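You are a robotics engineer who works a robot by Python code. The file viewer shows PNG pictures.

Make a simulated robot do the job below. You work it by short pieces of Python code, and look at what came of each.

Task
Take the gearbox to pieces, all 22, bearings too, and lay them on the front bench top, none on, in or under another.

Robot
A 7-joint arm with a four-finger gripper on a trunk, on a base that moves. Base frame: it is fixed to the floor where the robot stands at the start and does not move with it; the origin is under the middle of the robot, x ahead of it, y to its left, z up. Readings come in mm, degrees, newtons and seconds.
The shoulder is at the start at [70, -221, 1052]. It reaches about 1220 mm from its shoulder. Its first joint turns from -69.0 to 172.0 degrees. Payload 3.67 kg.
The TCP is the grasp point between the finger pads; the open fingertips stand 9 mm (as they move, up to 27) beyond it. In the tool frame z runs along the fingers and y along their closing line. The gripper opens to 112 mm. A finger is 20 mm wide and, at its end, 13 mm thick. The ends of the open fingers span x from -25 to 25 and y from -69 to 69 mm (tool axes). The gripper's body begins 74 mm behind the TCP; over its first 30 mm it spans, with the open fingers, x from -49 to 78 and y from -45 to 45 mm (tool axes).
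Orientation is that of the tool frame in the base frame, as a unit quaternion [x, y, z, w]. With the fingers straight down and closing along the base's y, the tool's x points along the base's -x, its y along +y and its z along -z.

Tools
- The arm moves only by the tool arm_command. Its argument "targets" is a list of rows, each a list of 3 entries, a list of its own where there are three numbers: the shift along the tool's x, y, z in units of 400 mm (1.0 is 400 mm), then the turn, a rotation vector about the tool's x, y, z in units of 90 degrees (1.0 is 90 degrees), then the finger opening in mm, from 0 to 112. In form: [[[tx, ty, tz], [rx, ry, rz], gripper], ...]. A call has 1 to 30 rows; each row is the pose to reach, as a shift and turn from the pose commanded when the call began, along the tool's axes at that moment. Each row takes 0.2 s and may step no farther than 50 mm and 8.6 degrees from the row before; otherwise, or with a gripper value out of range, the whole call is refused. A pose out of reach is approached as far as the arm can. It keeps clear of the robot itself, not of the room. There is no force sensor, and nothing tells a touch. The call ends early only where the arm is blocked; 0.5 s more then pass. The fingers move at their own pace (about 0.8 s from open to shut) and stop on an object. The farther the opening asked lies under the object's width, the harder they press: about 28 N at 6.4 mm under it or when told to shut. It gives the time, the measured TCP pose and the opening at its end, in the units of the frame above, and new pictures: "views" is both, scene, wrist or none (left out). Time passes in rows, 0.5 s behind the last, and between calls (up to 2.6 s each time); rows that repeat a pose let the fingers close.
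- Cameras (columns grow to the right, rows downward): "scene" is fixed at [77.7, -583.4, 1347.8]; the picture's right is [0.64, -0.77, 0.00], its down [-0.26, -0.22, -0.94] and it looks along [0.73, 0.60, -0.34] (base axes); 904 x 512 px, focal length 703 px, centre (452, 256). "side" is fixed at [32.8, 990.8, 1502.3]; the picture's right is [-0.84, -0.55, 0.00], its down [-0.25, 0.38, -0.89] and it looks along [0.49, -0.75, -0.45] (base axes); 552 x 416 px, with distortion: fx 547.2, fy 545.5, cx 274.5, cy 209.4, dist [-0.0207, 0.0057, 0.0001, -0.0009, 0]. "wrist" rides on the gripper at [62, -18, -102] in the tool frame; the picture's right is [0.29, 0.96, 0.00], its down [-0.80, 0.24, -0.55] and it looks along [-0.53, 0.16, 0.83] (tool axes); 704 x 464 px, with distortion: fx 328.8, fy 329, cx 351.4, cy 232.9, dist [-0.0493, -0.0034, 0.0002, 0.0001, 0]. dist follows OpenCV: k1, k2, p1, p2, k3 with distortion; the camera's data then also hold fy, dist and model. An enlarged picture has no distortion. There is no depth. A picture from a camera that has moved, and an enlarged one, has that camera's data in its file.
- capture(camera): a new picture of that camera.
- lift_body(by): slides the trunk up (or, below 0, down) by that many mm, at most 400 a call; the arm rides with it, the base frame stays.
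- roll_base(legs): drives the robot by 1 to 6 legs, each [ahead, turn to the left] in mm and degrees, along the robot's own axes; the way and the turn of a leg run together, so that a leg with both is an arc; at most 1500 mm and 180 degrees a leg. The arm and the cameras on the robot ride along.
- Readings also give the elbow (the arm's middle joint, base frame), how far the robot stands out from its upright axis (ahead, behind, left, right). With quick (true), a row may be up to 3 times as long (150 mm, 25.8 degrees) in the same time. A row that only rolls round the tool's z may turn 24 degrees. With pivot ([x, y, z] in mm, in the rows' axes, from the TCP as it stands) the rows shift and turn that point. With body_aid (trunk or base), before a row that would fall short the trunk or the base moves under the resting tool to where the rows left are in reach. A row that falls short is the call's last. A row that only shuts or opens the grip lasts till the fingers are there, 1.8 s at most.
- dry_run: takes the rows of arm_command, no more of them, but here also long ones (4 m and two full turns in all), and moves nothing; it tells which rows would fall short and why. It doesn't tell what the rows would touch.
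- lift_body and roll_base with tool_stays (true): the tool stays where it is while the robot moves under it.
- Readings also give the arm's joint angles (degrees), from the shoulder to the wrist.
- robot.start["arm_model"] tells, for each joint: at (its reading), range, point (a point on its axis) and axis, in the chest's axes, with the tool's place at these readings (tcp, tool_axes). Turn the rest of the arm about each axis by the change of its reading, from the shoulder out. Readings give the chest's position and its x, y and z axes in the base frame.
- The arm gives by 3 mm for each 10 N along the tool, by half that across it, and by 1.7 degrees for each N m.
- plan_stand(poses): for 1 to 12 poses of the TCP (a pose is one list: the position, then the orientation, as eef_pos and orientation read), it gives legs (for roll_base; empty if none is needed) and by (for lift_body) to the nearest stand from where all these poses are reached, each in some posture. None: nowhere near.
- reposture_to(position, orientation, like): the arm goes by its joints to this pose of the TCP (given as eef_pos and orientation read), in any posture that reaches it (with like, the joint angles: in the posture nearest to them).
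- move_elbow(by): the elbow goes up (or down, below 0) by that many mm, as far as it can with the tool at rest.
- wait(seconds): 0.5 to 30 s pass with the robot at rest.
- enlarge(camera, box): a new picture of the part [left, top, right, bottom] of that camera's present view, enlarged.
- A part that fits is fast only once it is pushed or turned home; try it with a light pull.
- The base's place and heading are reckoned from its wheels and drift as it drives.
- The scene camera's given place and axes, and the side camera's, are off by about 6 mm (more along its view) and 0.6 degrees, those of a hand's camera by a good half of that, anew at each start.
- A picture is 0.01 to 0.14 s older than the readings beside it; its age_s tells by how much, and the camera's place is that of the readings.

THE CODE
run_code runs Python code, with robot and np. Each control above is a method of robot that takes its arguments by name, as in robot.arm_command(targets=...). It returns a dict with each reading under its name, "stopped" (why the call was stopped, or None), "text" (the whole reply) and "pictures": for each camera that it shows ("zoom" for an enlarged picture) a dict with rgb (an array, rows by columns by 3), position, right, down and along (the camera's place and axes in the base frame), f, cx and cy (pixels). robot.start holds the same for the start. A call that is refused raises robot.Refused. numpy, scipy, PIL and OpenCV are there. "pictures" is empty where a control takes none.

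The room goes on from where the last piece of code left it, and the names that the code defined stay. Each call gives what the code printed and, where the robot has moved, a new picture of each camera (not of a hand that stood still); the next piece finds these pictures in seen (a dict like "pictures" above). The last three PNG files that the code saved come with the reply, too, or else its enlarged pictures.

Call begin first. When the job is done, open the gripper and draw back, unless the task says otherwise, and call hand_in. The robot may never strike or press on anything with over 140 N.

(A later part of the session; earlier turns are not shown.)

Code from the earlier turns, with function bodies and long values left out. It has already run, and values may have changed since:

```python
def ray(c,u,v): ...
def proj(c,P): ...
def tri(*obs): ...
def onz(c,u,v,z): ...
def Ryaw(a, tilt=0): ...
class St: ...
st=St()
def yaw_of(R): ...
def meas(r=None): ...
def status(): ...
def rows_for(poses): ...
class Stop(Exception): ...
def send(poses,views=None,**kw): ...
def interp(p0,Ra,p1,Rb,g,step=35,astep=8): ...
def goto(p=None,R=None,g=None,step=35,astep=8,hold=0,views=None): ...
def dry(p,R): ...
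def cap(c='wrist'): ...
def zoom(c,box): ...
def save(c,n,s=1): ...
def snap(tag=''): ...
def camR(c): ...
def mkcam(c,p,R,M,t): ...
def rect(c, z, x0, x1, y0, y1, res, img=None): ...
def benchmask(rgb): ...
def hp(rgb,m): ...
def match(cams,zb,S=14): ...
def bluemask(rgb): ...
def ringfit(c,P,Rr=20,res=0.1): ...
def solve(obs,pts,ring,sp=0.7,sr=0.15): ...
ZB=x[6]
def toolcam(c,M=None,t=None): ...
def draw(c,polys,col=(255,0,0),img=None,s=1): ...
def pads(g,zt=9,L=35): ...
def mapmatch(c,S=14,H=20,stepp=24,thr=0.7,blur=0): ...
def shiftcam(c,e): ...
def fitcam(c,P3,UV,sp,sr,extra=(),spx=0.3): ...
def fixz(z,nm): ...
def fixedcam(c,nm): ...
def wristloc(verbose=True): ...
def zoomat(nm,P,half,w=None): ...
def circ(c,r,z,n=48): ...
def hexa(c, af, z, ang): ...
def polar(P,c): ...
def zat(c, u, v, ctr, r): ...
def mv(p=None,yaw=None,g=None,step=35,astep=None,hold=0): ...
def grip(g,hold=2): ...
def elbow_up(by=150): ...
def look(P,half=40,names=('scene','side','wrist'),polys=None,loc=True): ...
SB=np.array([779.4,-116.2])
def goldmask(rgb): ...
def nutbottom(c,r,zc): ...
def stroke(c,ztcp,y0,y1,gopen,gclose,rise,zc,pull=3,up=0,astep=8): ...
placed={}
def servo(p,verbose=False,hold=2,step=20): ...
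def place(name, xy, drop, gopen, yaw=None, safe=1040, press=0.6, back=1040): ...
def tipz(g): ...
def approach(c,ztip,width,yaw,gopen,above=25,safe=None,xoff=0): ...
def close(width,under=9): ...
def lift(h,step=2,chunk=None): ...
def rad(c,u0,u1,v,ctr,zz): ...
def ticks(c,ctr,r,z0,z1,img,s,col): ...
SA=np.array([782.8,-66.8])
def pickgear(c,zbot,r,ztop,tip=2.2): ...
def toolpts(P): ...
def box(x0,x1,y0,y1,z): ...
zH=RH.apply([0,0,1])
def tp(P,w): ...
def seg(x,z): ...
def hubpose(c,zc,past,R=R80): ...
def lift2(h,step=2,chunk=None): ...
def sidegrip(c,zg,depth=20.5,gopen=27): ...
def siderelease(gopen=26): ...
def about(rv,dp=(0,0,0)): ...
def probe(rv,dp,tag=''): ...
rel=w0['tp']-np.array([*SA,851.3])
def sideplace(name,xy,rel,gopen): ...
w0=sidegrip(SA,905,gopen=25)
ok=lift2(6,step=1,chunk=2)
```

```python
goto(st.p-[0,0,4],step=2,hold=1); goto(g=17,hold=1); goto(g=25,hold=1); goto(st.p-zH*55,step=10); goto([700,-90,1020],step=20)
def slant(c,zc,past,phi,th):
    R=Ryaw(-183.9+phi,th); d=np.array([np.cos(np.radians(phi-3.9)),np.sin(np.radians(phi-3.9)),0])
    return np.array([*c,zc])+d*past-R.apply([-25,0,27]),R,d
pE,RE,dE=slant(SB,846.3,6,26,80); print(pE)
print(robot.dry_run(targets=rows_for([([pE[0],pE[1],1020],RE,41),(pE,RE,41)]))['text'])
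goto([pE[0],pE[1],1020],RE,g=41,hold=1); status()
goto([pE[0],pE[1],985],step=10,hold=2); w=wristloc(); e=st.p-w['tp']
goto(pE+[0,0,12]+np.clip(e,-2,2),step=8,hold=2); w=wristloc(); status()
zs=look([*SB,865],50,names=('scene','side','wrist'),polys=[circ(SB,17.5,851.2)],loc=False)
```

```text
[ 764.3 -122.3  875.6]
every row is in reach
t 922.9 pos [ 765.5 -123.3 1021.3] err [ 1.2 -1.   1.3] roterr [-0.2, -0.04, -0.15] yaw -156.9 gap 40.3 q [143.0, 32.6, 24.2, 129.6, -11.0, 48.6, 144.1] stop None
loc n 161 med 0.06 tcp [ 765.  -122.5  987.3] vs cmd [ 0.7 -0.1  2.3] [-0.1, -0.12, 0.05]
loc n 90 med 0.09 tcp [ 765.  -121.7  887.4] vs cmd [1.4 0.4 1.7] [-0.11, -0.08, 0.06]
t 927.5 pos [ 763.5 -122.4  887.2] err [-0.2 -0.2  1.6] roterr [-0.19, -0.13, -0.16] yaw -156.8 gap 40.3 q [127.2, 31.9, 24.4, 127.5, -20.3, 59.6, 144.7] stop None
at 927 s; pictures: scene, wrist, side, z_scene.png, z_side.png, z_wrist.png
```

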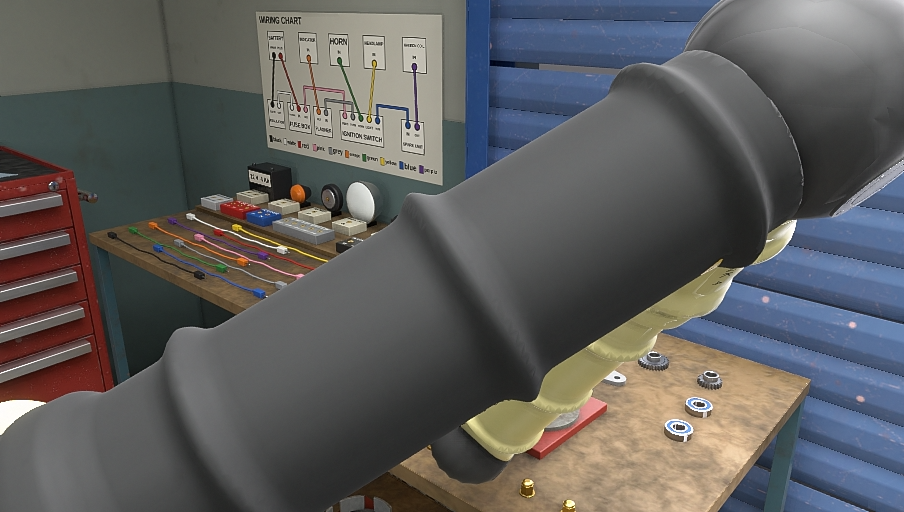

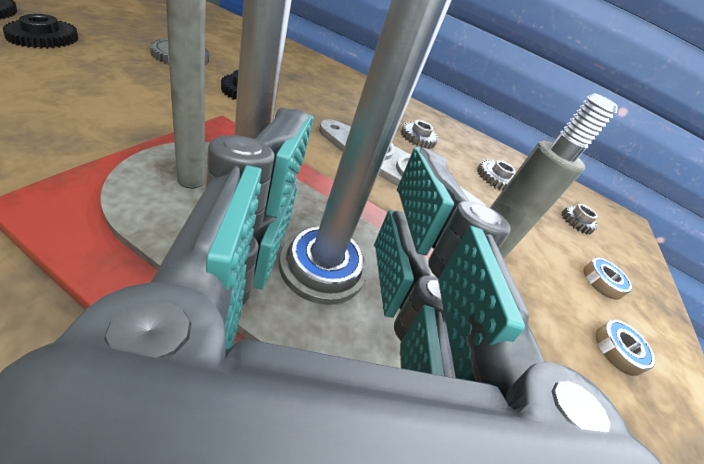

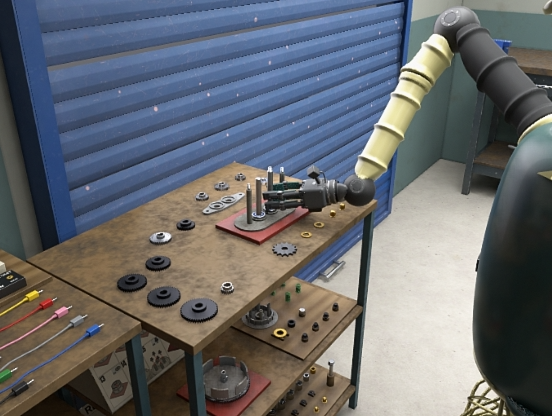

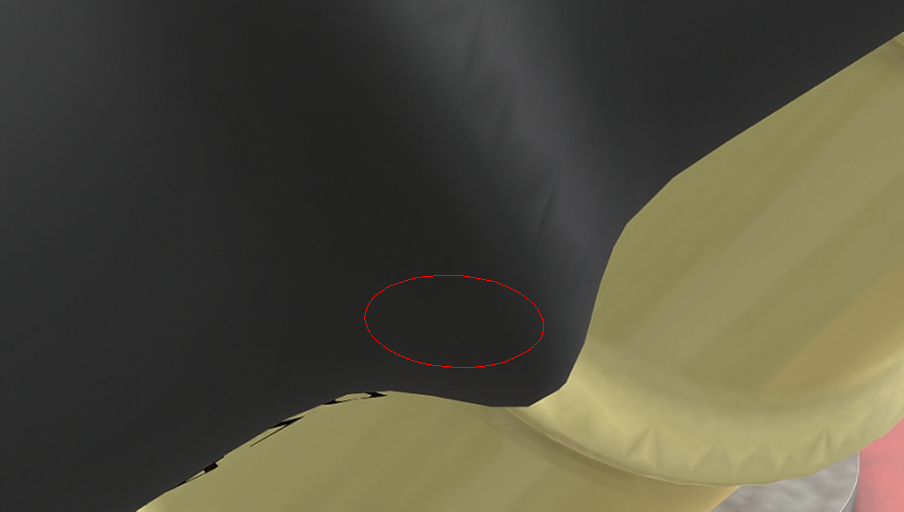

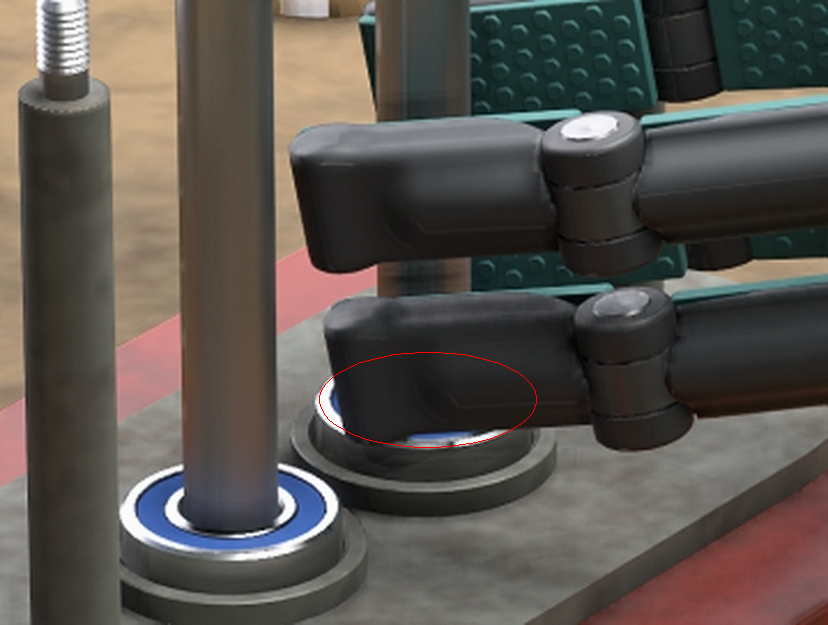

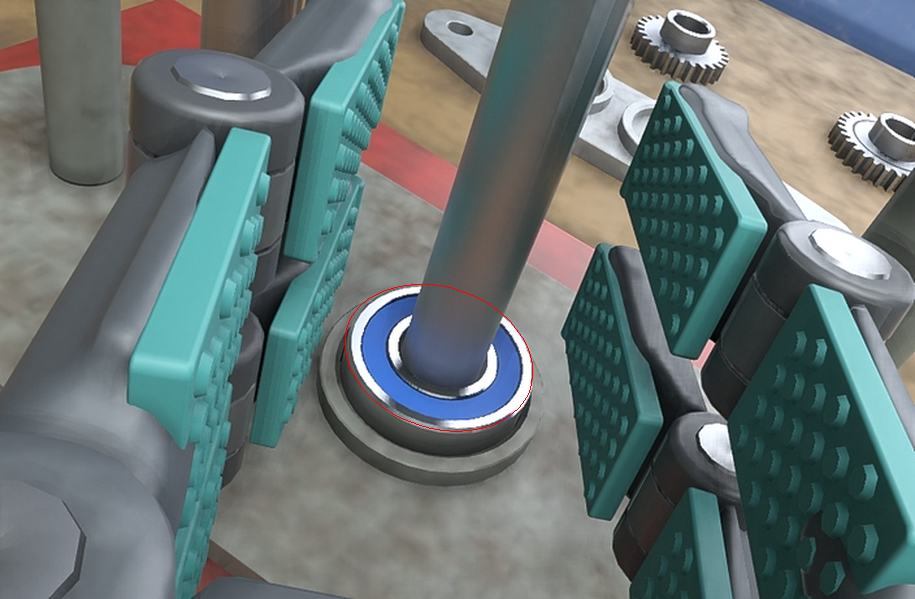

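```python
def settle(pT,tol=0.45,n=2):
    for k in range(n):
        w=wristloc(False); e=pT-w['tp']
        if np.abs(e).max()<tol: break
        goto(st.p+np.clip(e,-1.5,1.5),hold=2)
    w=wristloc(False); print('error',w['tp']-pT); return w
goto(st.p+(pE-st.w['tp'])+[0,0,0.5],step=2,hold=2); settle(pE)
goto(g=37); goto(g=26,hold=2); w0=wristloc(); print(st.r['finger_gap'])
ok=lift2(4.5,step=0.75,chunk=1.5) and lift2(12,chunk=6)
zs=look([*SB,860],40,names=('side','wrist'),polys=[circ(SB,17.5,851.2)],loc=False)
```

```text
error [0.5 0.  0.6]
loc n 50 med 0.08 tcp [ 765.3 -121.7  875.7] vs cmd [1.3 0.9 1.5] [-0.06, -0.13, 0.05]
34.6
lift 1.5 lag 1.4 tcp [ 765.5 -121.9  875.8] gap 34.6
lift 3.0 lag 2.8 tcp [ 765.6 -121.9  875.9] gap 34.6
at 934 s; pictures: scene, wrist, side, z_side.png, z_wrist.png
```

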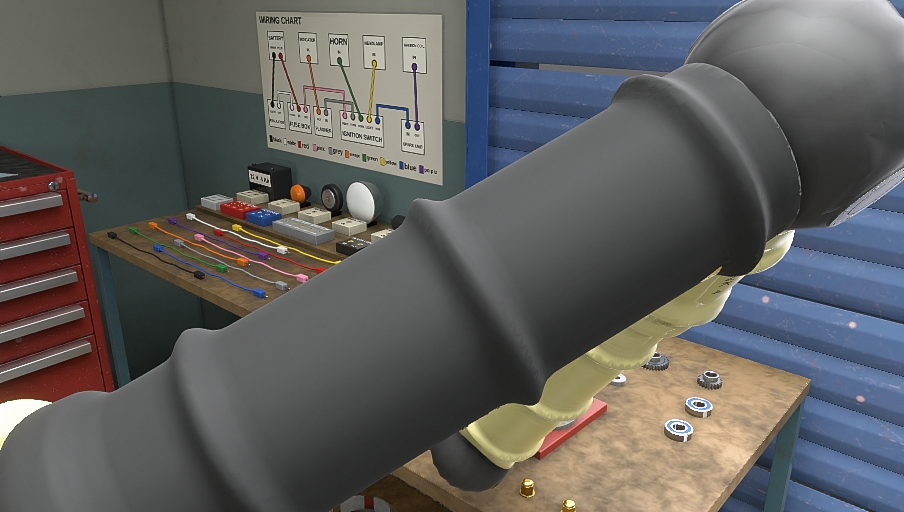

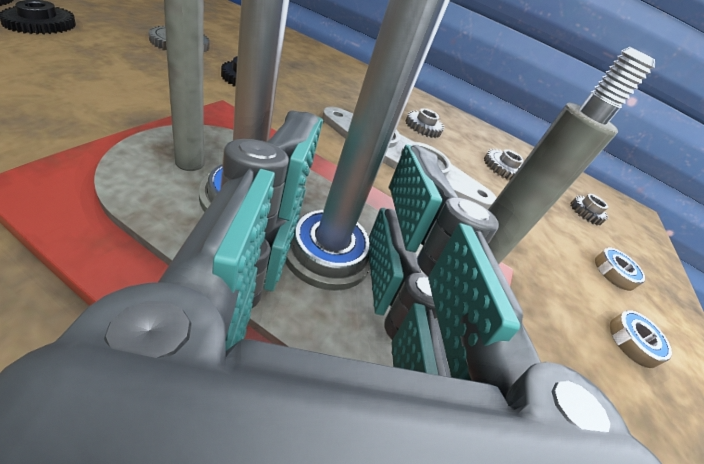

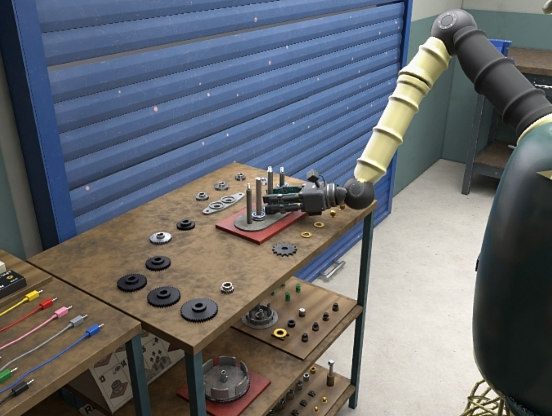

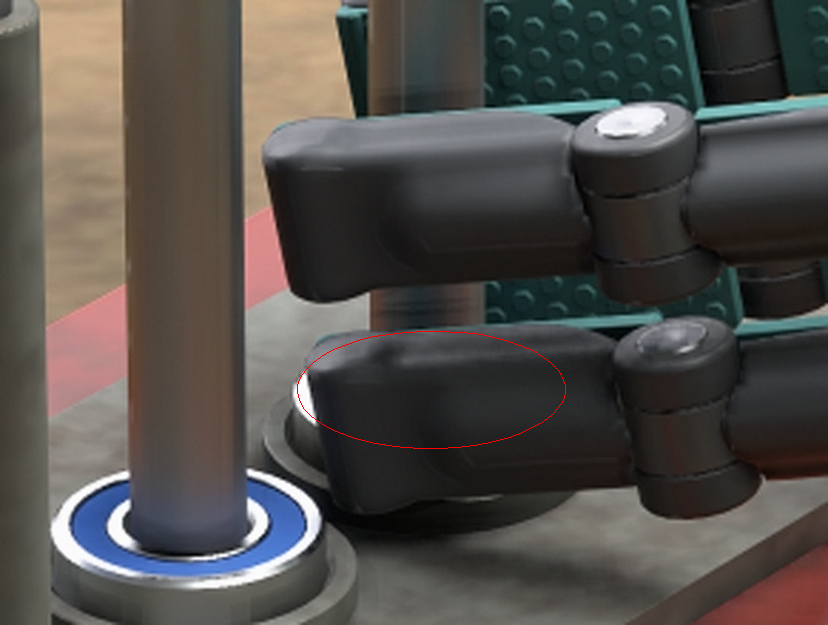

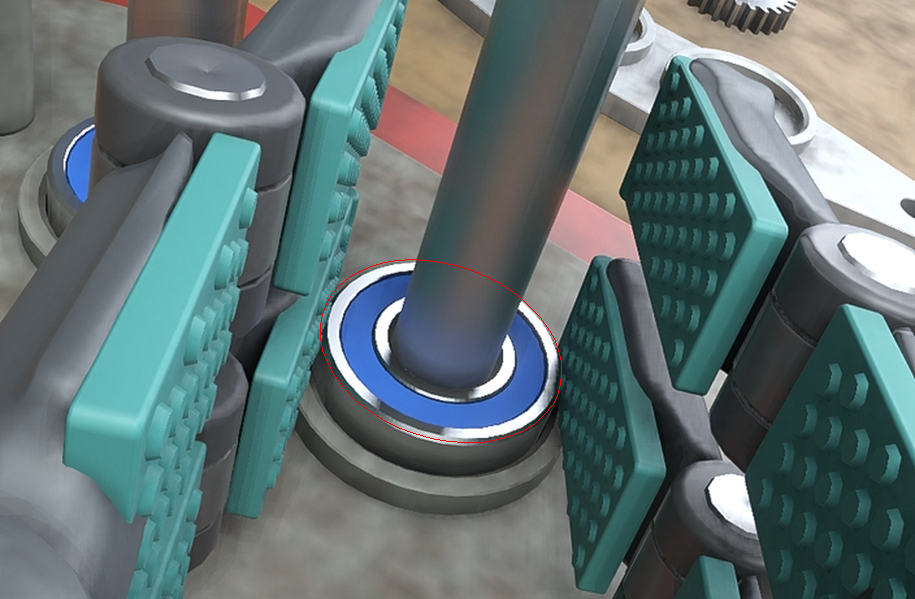

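```python
zc0=st.p[2]-3
for k in range(4):
    goto(st.p+[0,0,0.8],hold=3); w=wristloc(False); rise=w['tp'][2]-w0['tp'][2]
    print('cmd %.1f rise %.2f'%(st.p[2]-zc0,rise),w['tp'],(w['tR']*w0['tR'].inv()).as_rotvec(degrees=True).round(2).tolist(),st.r['finger_gap'])
    if rise>2: break
zs=look([*SB,855],28,names=('side','wrist'),polys=[circ(SB,17.5,851.2)],loc=False)
```

```text
cmd 3.8 rise 4.20 [ 765.8 -122.5  879.9] [0.06, 0.08, 0.05] 34.6
at 935 s; pictures: scene, wrist, side, z_side.png, z_wrist.png
```

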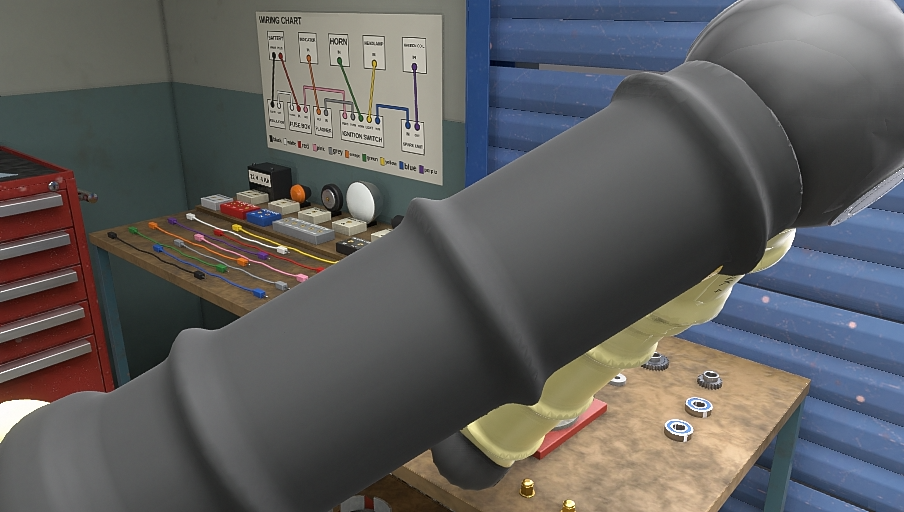

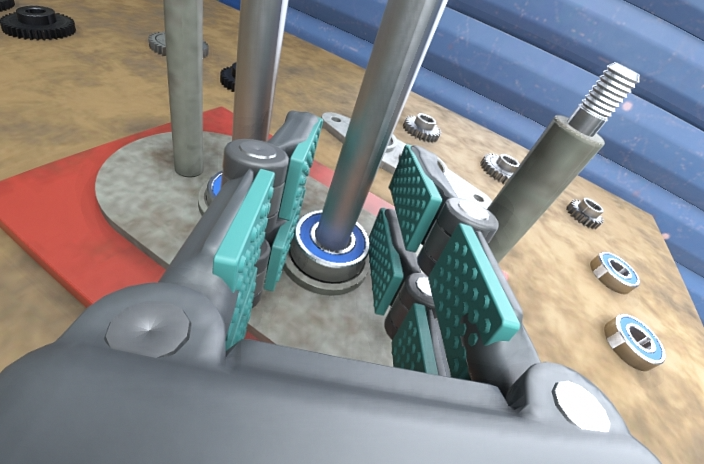

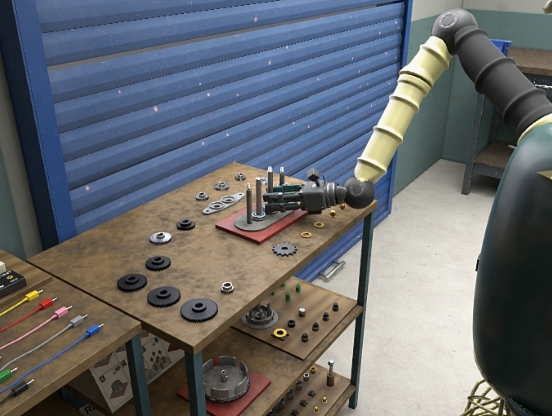

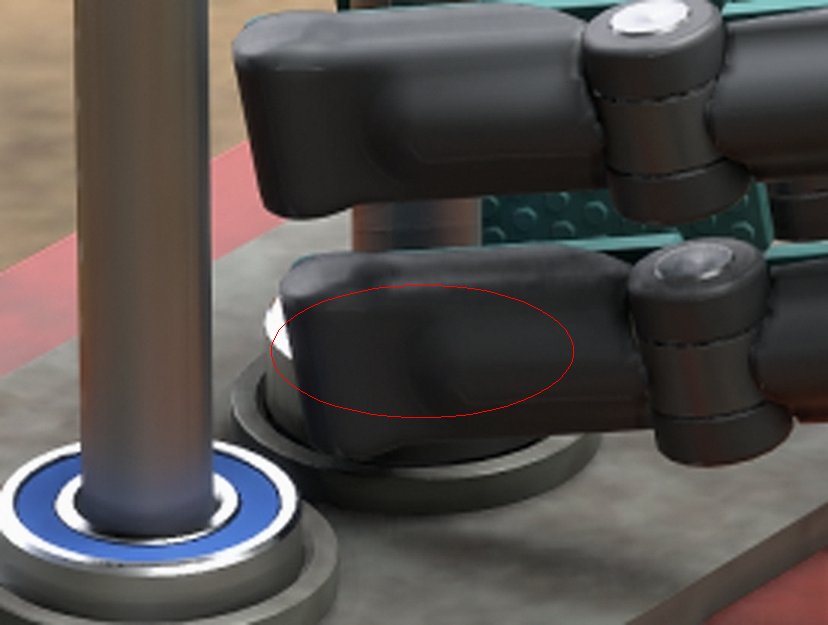

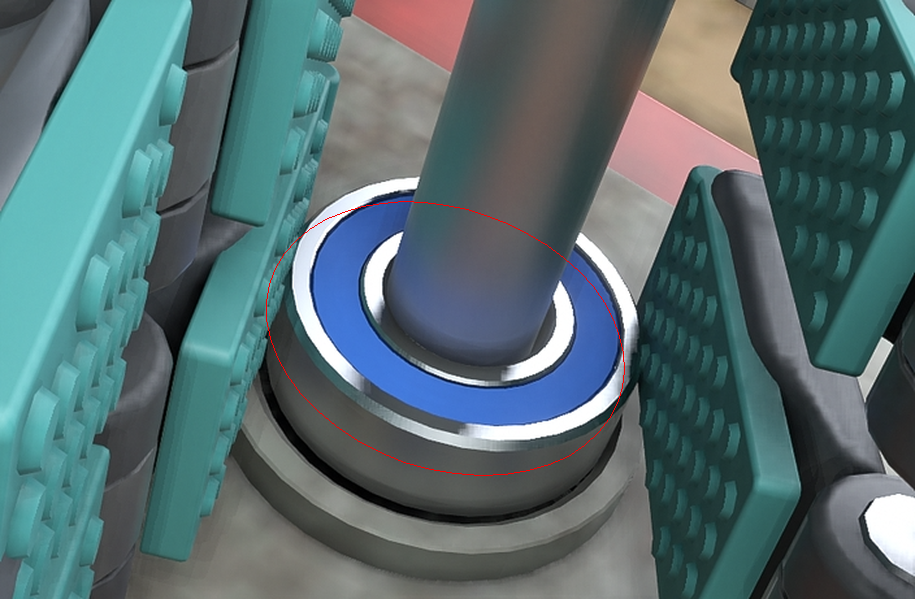

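```python
ok=lift2(16,step=2,chunk=8)
dz=st.w['tp'][2]-w0['tp'][2]; print(dz)
zs=look([*SB,910],80,names=('side',),polys=[circ(SB,4,970),circ(SB,17.5,851.2+dz)],loc=False)
save(zoomat('wrist',[*SB,848],30),'a.png',1.3)
save(zoomat('side',[*SB,850],28),'b.png',1.5)
```

```text
lift 8.0 lag 0.5 tcp [ 765.8 -122.4  887.4] gap 34.6
lift 16.0 lag 0.2 tcp [ 765.5 -122.3  895.7] gap 34.6
19.995318237284096
at 937 s; pictures: scene, wrist, side, z_side.png, a.png, b.png
```

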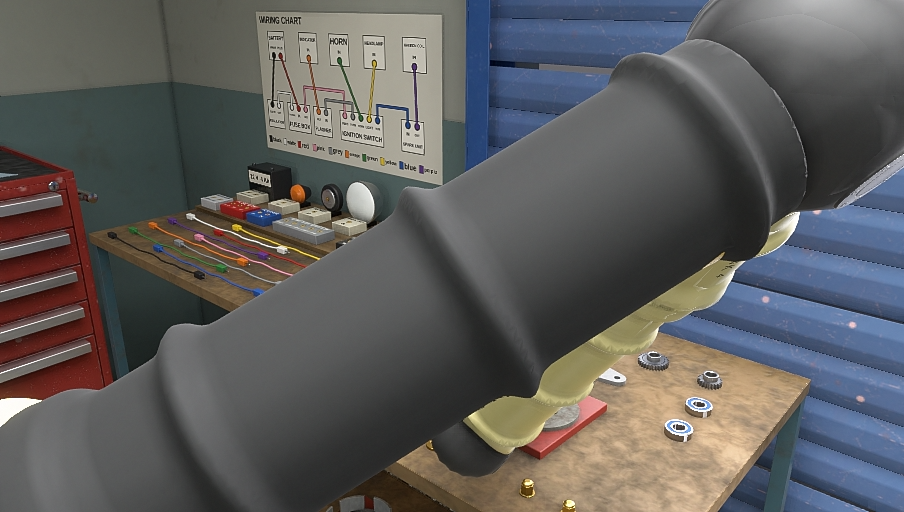

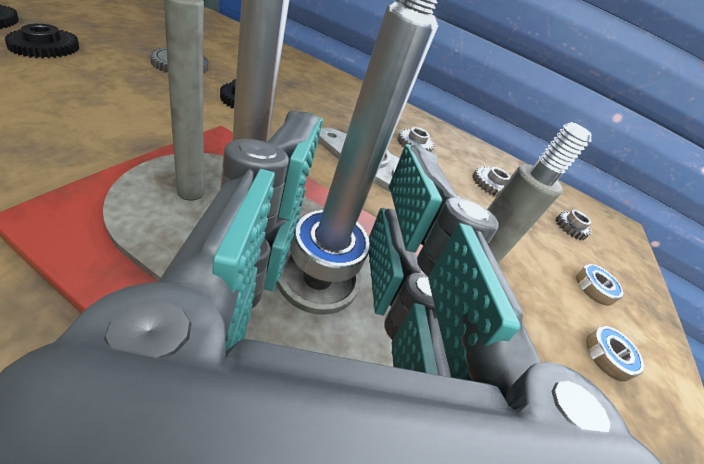

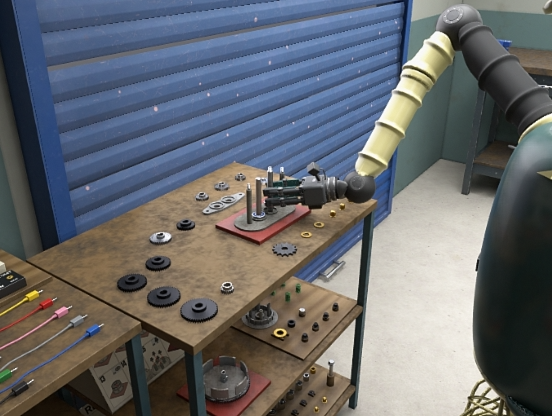

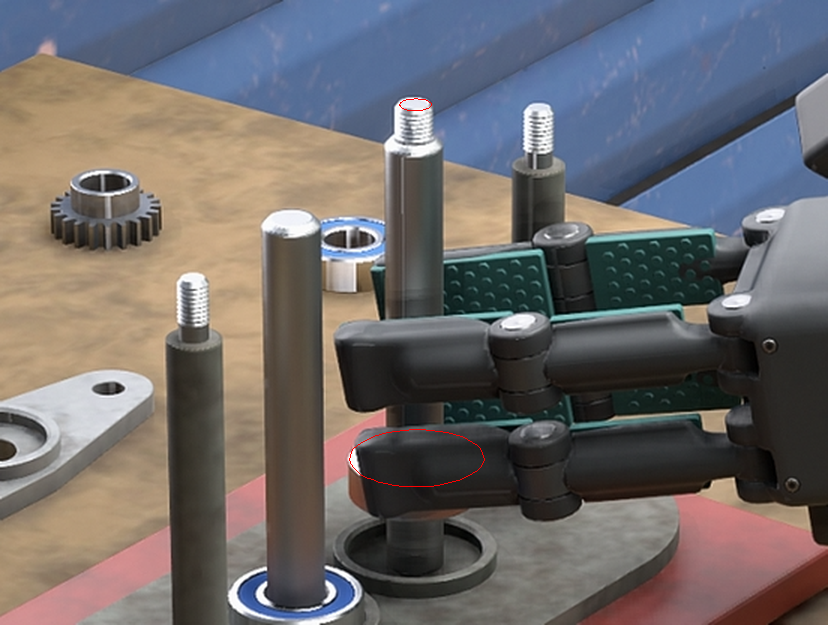

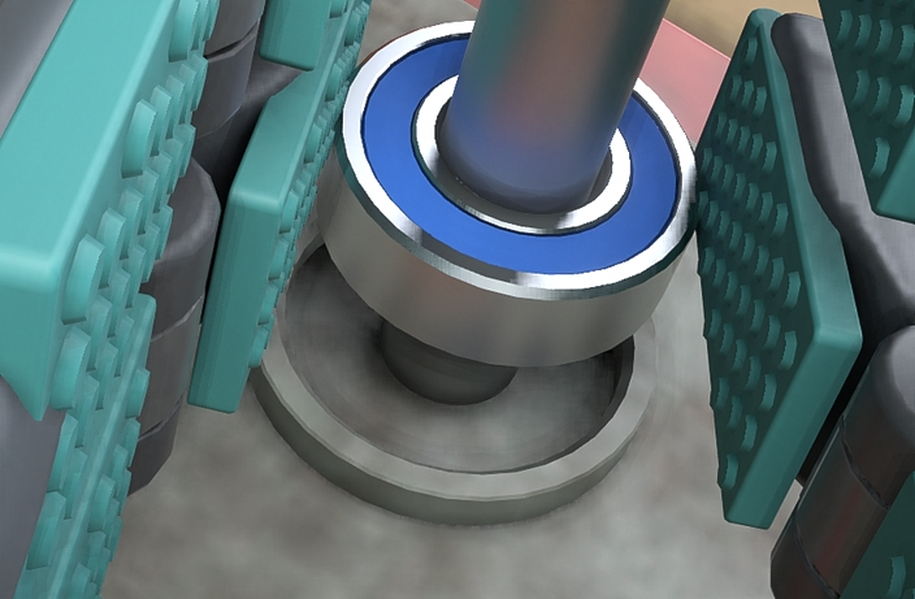

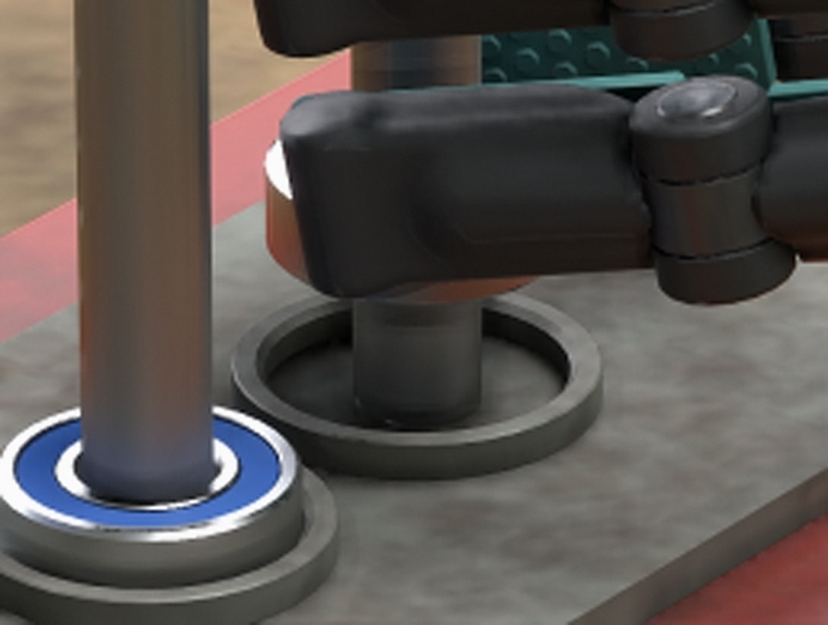

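```python
rel=w0['tp']-np.array([*SB,840.2])
ok=lift2(120,step=3,chunk=20)
dz=st.w['tp'][2]-w0['tp'][2]; c=st.w['tp'][:2]-rel[:2]
zs=look([*SB,845+dz],35,names=('wrist',),polys=[circ(c,17.5,851.2+dz),circ(c,17.5,840.2+dz)],loc=False)
pp=np.array([655,155,ZB])+rel
print(ok,robot.dry_run(targets=rows_for([([700,-115,st.p[2]],RE,21),([pp[0],pp[1],st.p[2]],RE,21),(pp,RE,21)]))['text'])
```

```text
lift 20.0 lag 0.5 tcp [ 765.1 -122.2  915.2] gap 34.6
lift 40.0 lag 1.1 tcp [ 765.1 -122.3  934.6] gap 34.6
lift 60.0 lag 0.5 tcp [ 765.4 -122.1  955.2] gap 34.6
lift 80.0 lag 0.3 tcp [ 765.4 -122.3  975.4] gap 34.6
lift 100.0 lag 0.2 tcp [ 765.6 -123.   995.5] gap 34.6
lift 120.0 lag 0.0 tcp [ 765.3 -122.9 1015.7] gap 34.6
True every row is in reach
at 947 s; pictures: scene, wrist, side, z_wrist.png
```

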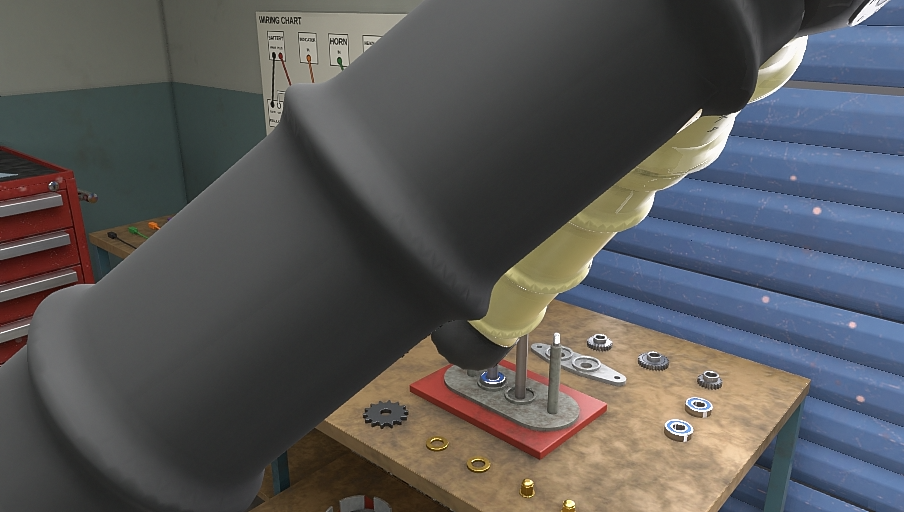

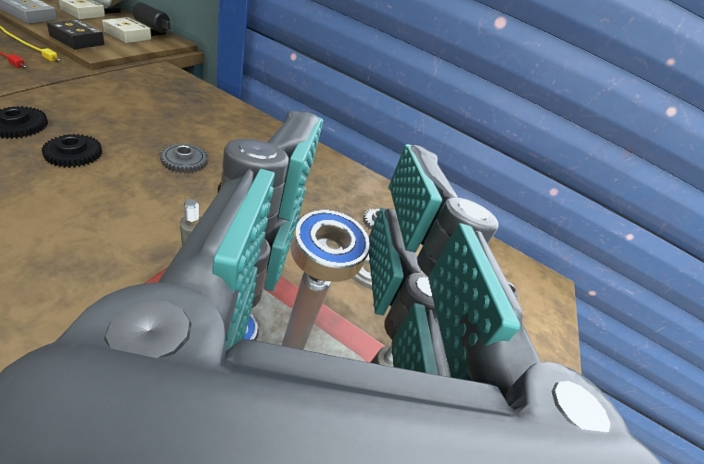

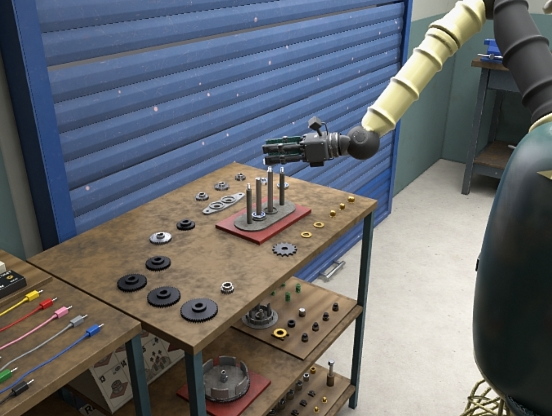

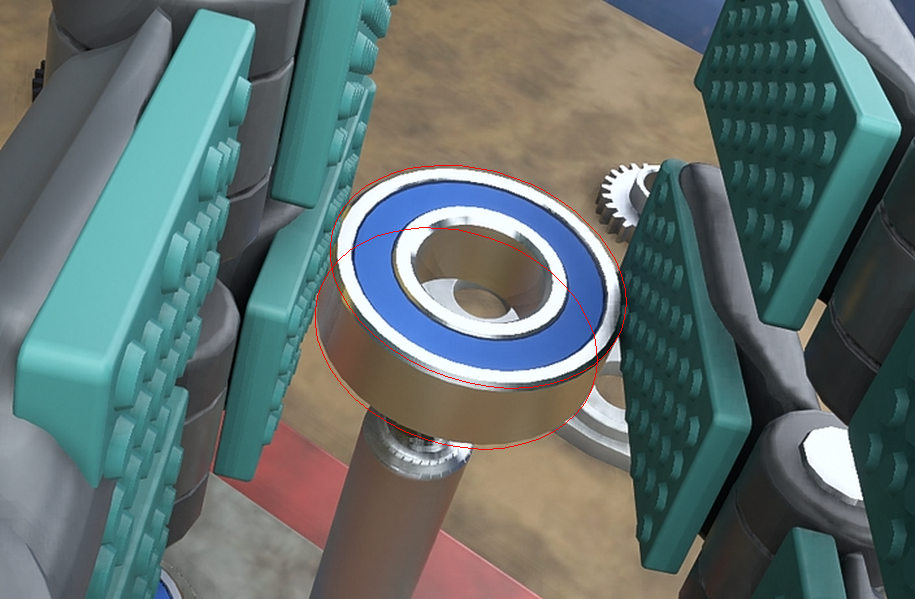

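```python
save(sideplace('bearing3',(655,155),rel,46),'a.png',1.2)
pE,RE,dE=slant(SA,846.3,4.5,30,85); print(pE)
goto([690,-80,1020],RE,g=40); 
print(robot.dry_run(targets=rows_for([([pE[0],pE[1],1020],RE,41),(pE,RE,41)]))['text'])
goto([pE[0],pE[1],1020],RE,g=40,hold=1); status()
goto([pE[0],pE[1],1000],step=10,hold=2); w=wristloc(); e=st.p-w['tp']
goto(np.array([pE[0],pE[1],935])+np.clip(e,-2,2),step=6,hold=2); w=wristloc(); status()
zs=look([*SA,935],55,names=('side','wrist'),loc=False)
```

```text
loc n 118 med 0.08 tcp [641.2 149.9 868.8] vs cmd [0.3 0.4 3.2] [-0.06, -0.07, 0.07]
loc n 101 med 0.1 tcp [642.2 149.5 855.8] vs cmd [1.3 0.  3.1] [0.02, -0.17, 0.07]
bearing3 gap 34.6 set-down error [1.3 0.  0.1]
[764.6 -75.7 873.6]
every row is in reach
t 965.2 pos [ 765.5  -74.8 1022.1] err [0.9 0.9 2.1] roterr [0.17, -0.39, -0.01] yaw -153.7 gap 40.3 q [139.5, 28.6, 26.3, 128.8, -17.3, 54.7, 149.2] stop None
loc n 113 med 0.07 tcp [ 765.6  -76.1 1001.1] vs cmd [ 0.9 -0.4  1.1] [0.23, -0.21, 0.08]
loc n 118 med 0.06 tcp [764.4 -73.8 936.2] vs cmd [0.6 1.5 2.4] [-0.01, -0.39, -0.02]
t 968.9 pos [763.4 -73.8 935.5] err [-0.3  1.5  1.6] roterr [-0.07, -0.44, -0.08] yaw -150.8 gap 39.6 q [130.2, 27.1, 25.4, 127.6, -22.3, 62.2, 149.2] stop None
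at 969 s; pictures: scene, wrist, side, a.png, z_side.png, z_wrist.png
```

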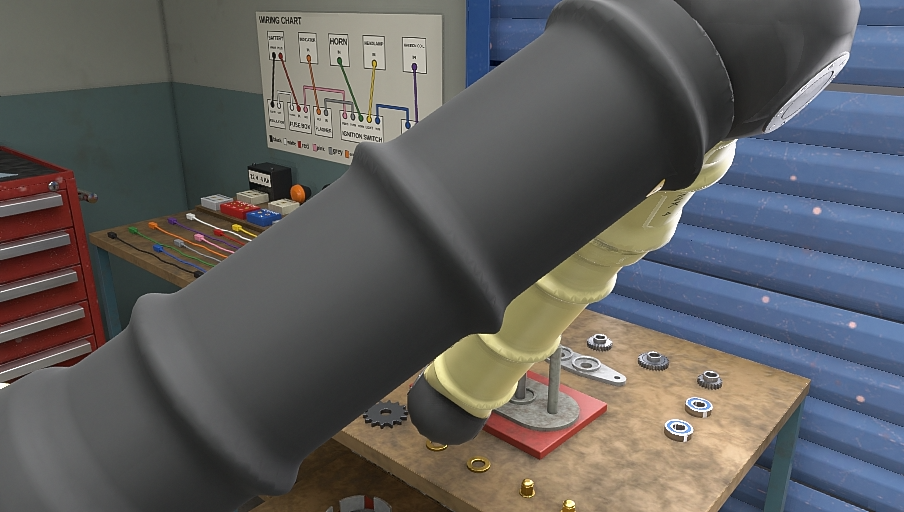

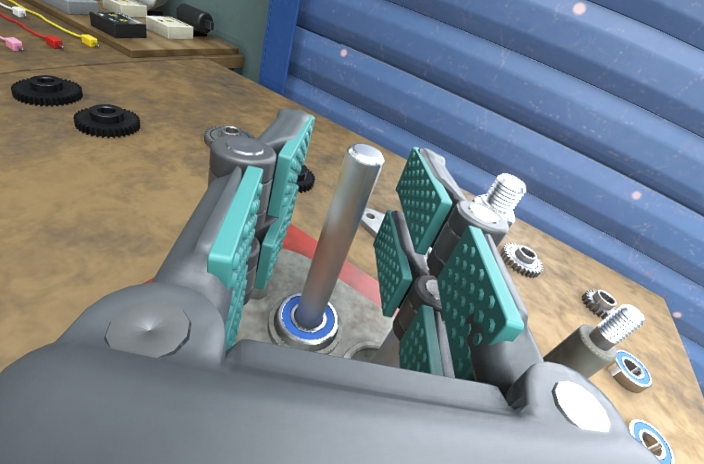

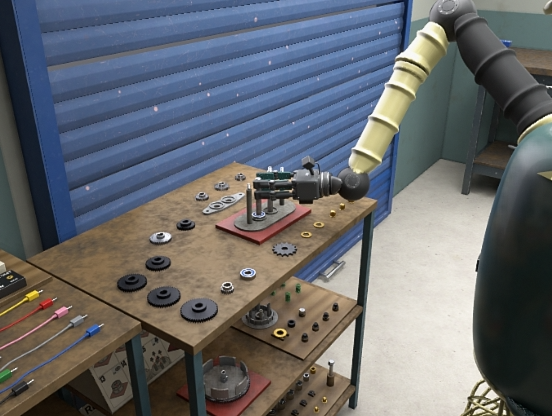

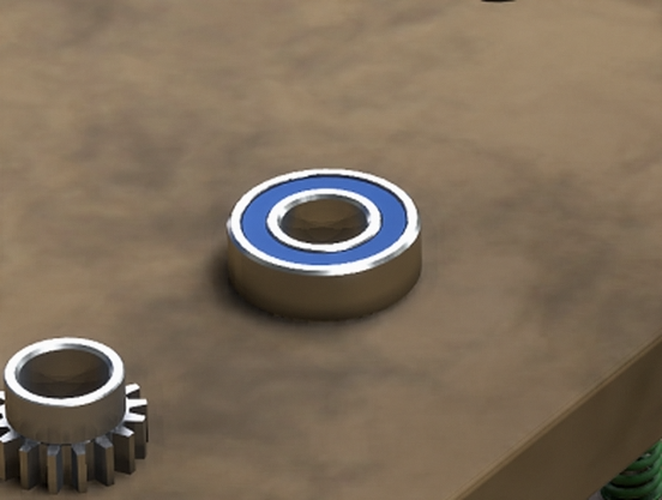

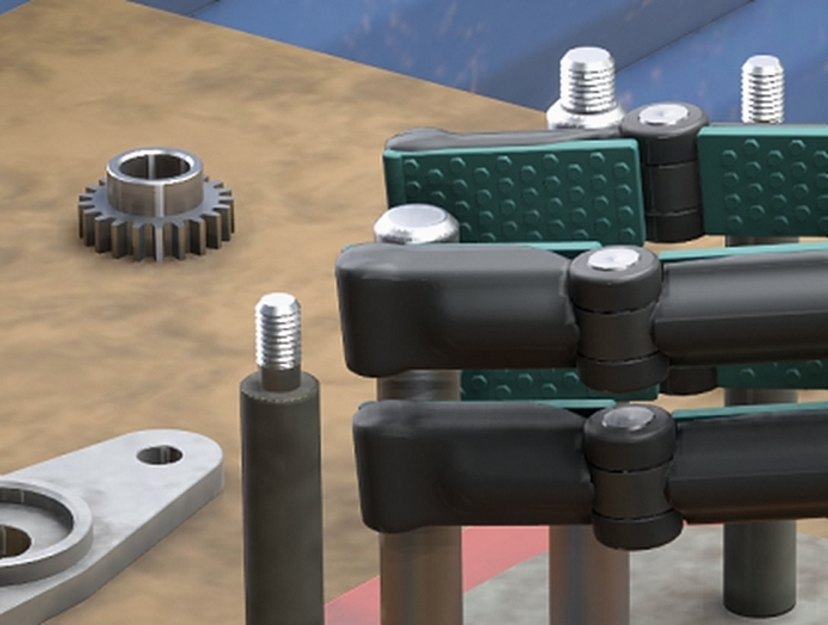

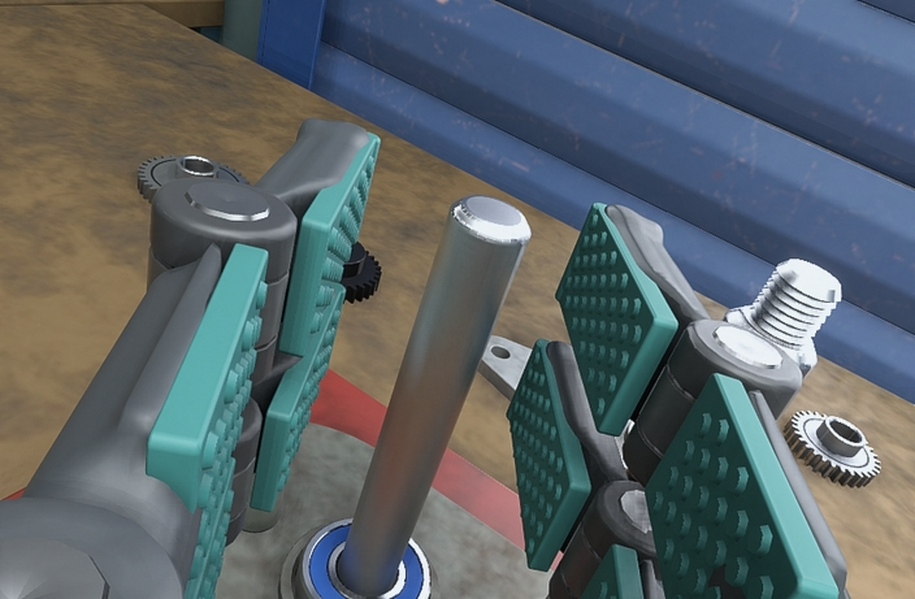

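```python
goto(g=33,hold=1); w=wristloc()
pE,RE,dE=slant(SA,846.3,4.2,27.5,85)
off=st.p-w['tp']
goto(np.array([pE[0],pE[1],925])+np.clip(off,-2.5,2.5),RE,step=4,hold=2); w=wristloc(); off=st.p-w['tp']
goto(pE+[0,0,10]+np.clip(off,-2.5,2.5),step=5,hold=2); w=settle(pE+[0,0,10])
goto(g=38.7,hold=2); w=wristloc(); status(); print(w['tp']-pE)
zs=look([*SA,855],32,names=('side','wrist'),polys=[circ(SA,17.5,851.2)],loc=False)
```

```text
loc n 125 med 0.06 tcp [765.  -75.2 935.4] vs cmd [1.3 0.1 1.5] [0.41, -0.06, -0.07]
loc n 117 med 0.06 tcp [764.4 -74.9 925.3] vs cmd [1.6 0.2 1.8] [0.16, -0.27, 0.25]
error [ 0.4  0.4 -0.2]
loc n 106 med 0.06 tcp [764.6 -74.7 883.6] vs cmd [ 0.7 -0.   2.2] [0.11, -0.26, 0.23]
t 975.1 pos [764.5 -74.4 883.4] err [0.7 0.3 1.9] roterr [0.02, -0.19, 0.34] yaw -155.4 gap 38.6 q [123.9, 25.6, 25.5, 126.3, -22.5, 67.9, 148.3] stop None
[ 0.6  0.3 10.1]
at 975 s; pictures: scene, wrist, side, z_side.png, z_wrist.png
```

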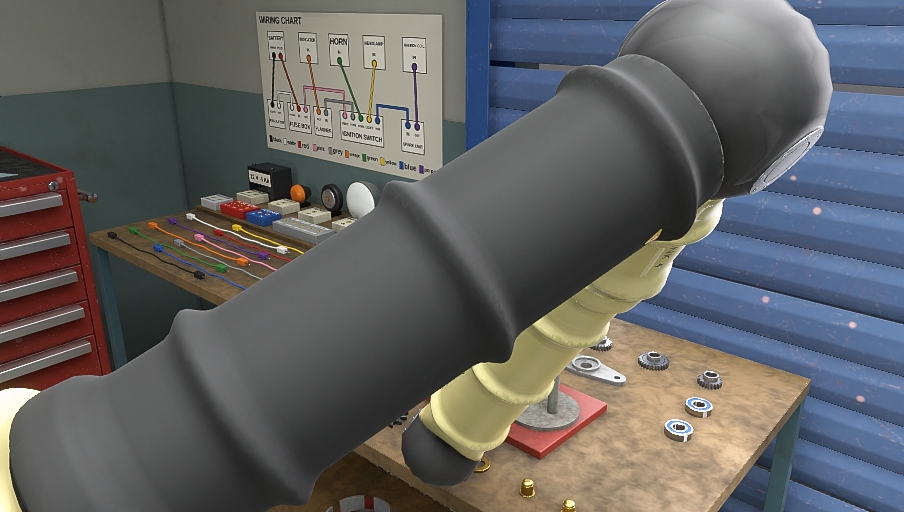

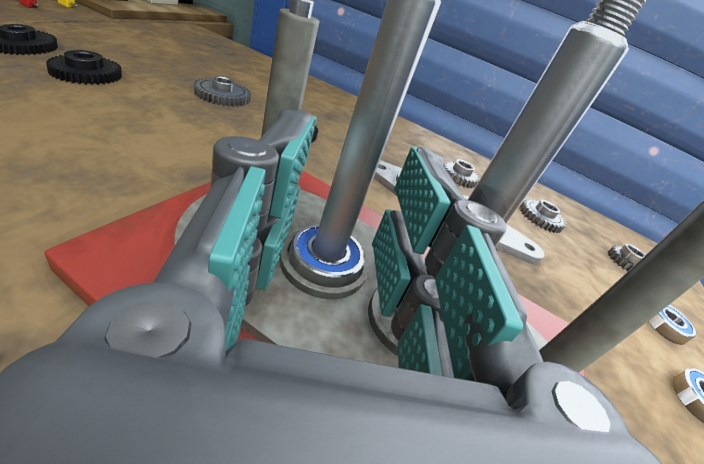

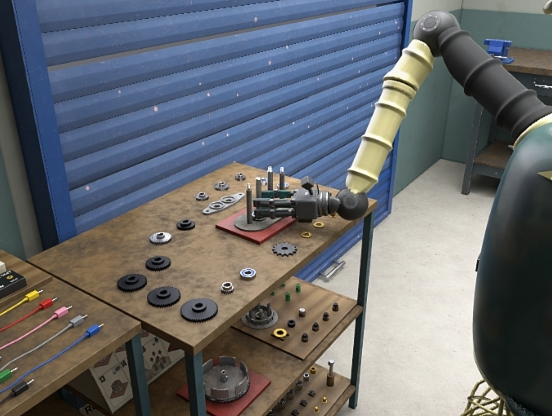

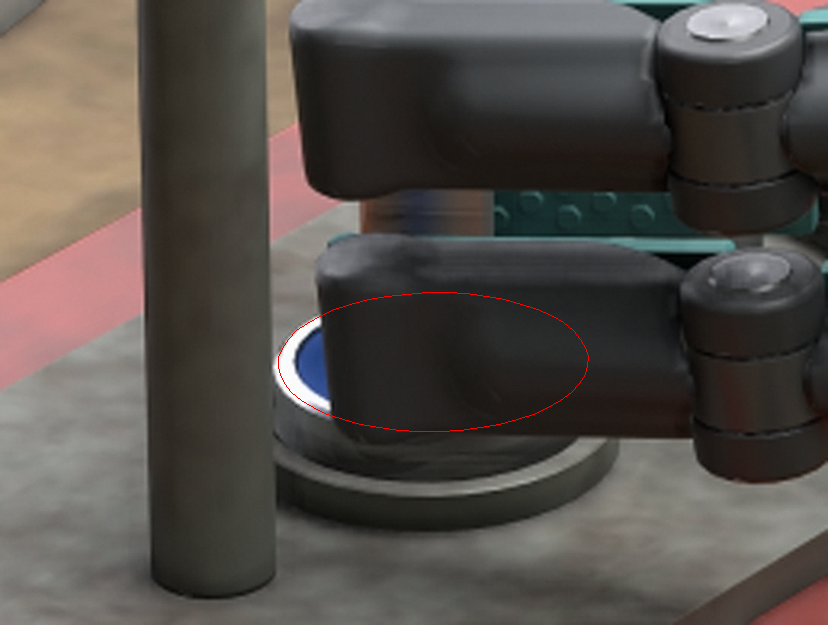

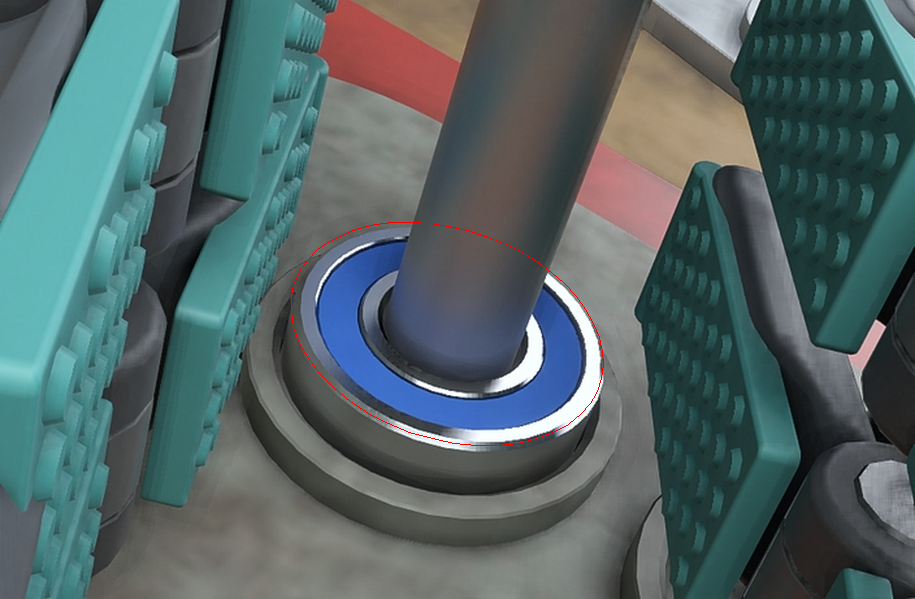

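```python
pE=pE+dE*0.9
goto(st.p+(pE-st.w['tp'])+[0,0,0.3],step=2,hold=2); settle(pE)
goto(g=26,hold=3); w0=wristloc(); print(st.r['finger_gap'])
zc0=st.p[2]
for k in range(7):
    goto(st.p+[0,0,0.8],hold=2); w=wristloc(False); rise=w['tp'][2]-w0['tp'][2]
    print('cmd %.1f rise %.2f'%(st.p[2]-zc0,rise),w['tp'],st.r['finger_gap'])
    if rise>2: break
if rise>2: ok=lift2(16,chunk=8)
dz=st.w['tp'][2]-w0['tp'][2]
zs=look([*SA,855],32,names=('side','wrist'),polys=[circ(SA,17.5,851.2+dz)],loc=False)
```

```text
error [-0.1  0.1 -0.3]
loc n 108 med 0.06 tcp [764.8 -74.9 873.1] vs cmd [ 0.7 -0.3  1.4] [0.11, -0.28, 0.23]
34.7
cmd 0.8 rise 0.05 [765.  -74.9 873.1] 34.7
cmd 1.6 rise 0.05 [765.  -74.8 873.1] 34.7
cmd 2.4 rise 0.05 [765.  -74.8 873.1] 34.7
cmd 3.2 rise 3.77 [765.  -74.5 876.8] 34.7
lift 8.0 lag -0.4 tcp [764.6 -74.6 885.3] gap 34.7
lift 16.0 lag 0.1 tcp [764.6 -74.5 892.7] gap 34.7
at 983 s; pictures: scene, wrist, side, z_side.png, z_wrist.png
```

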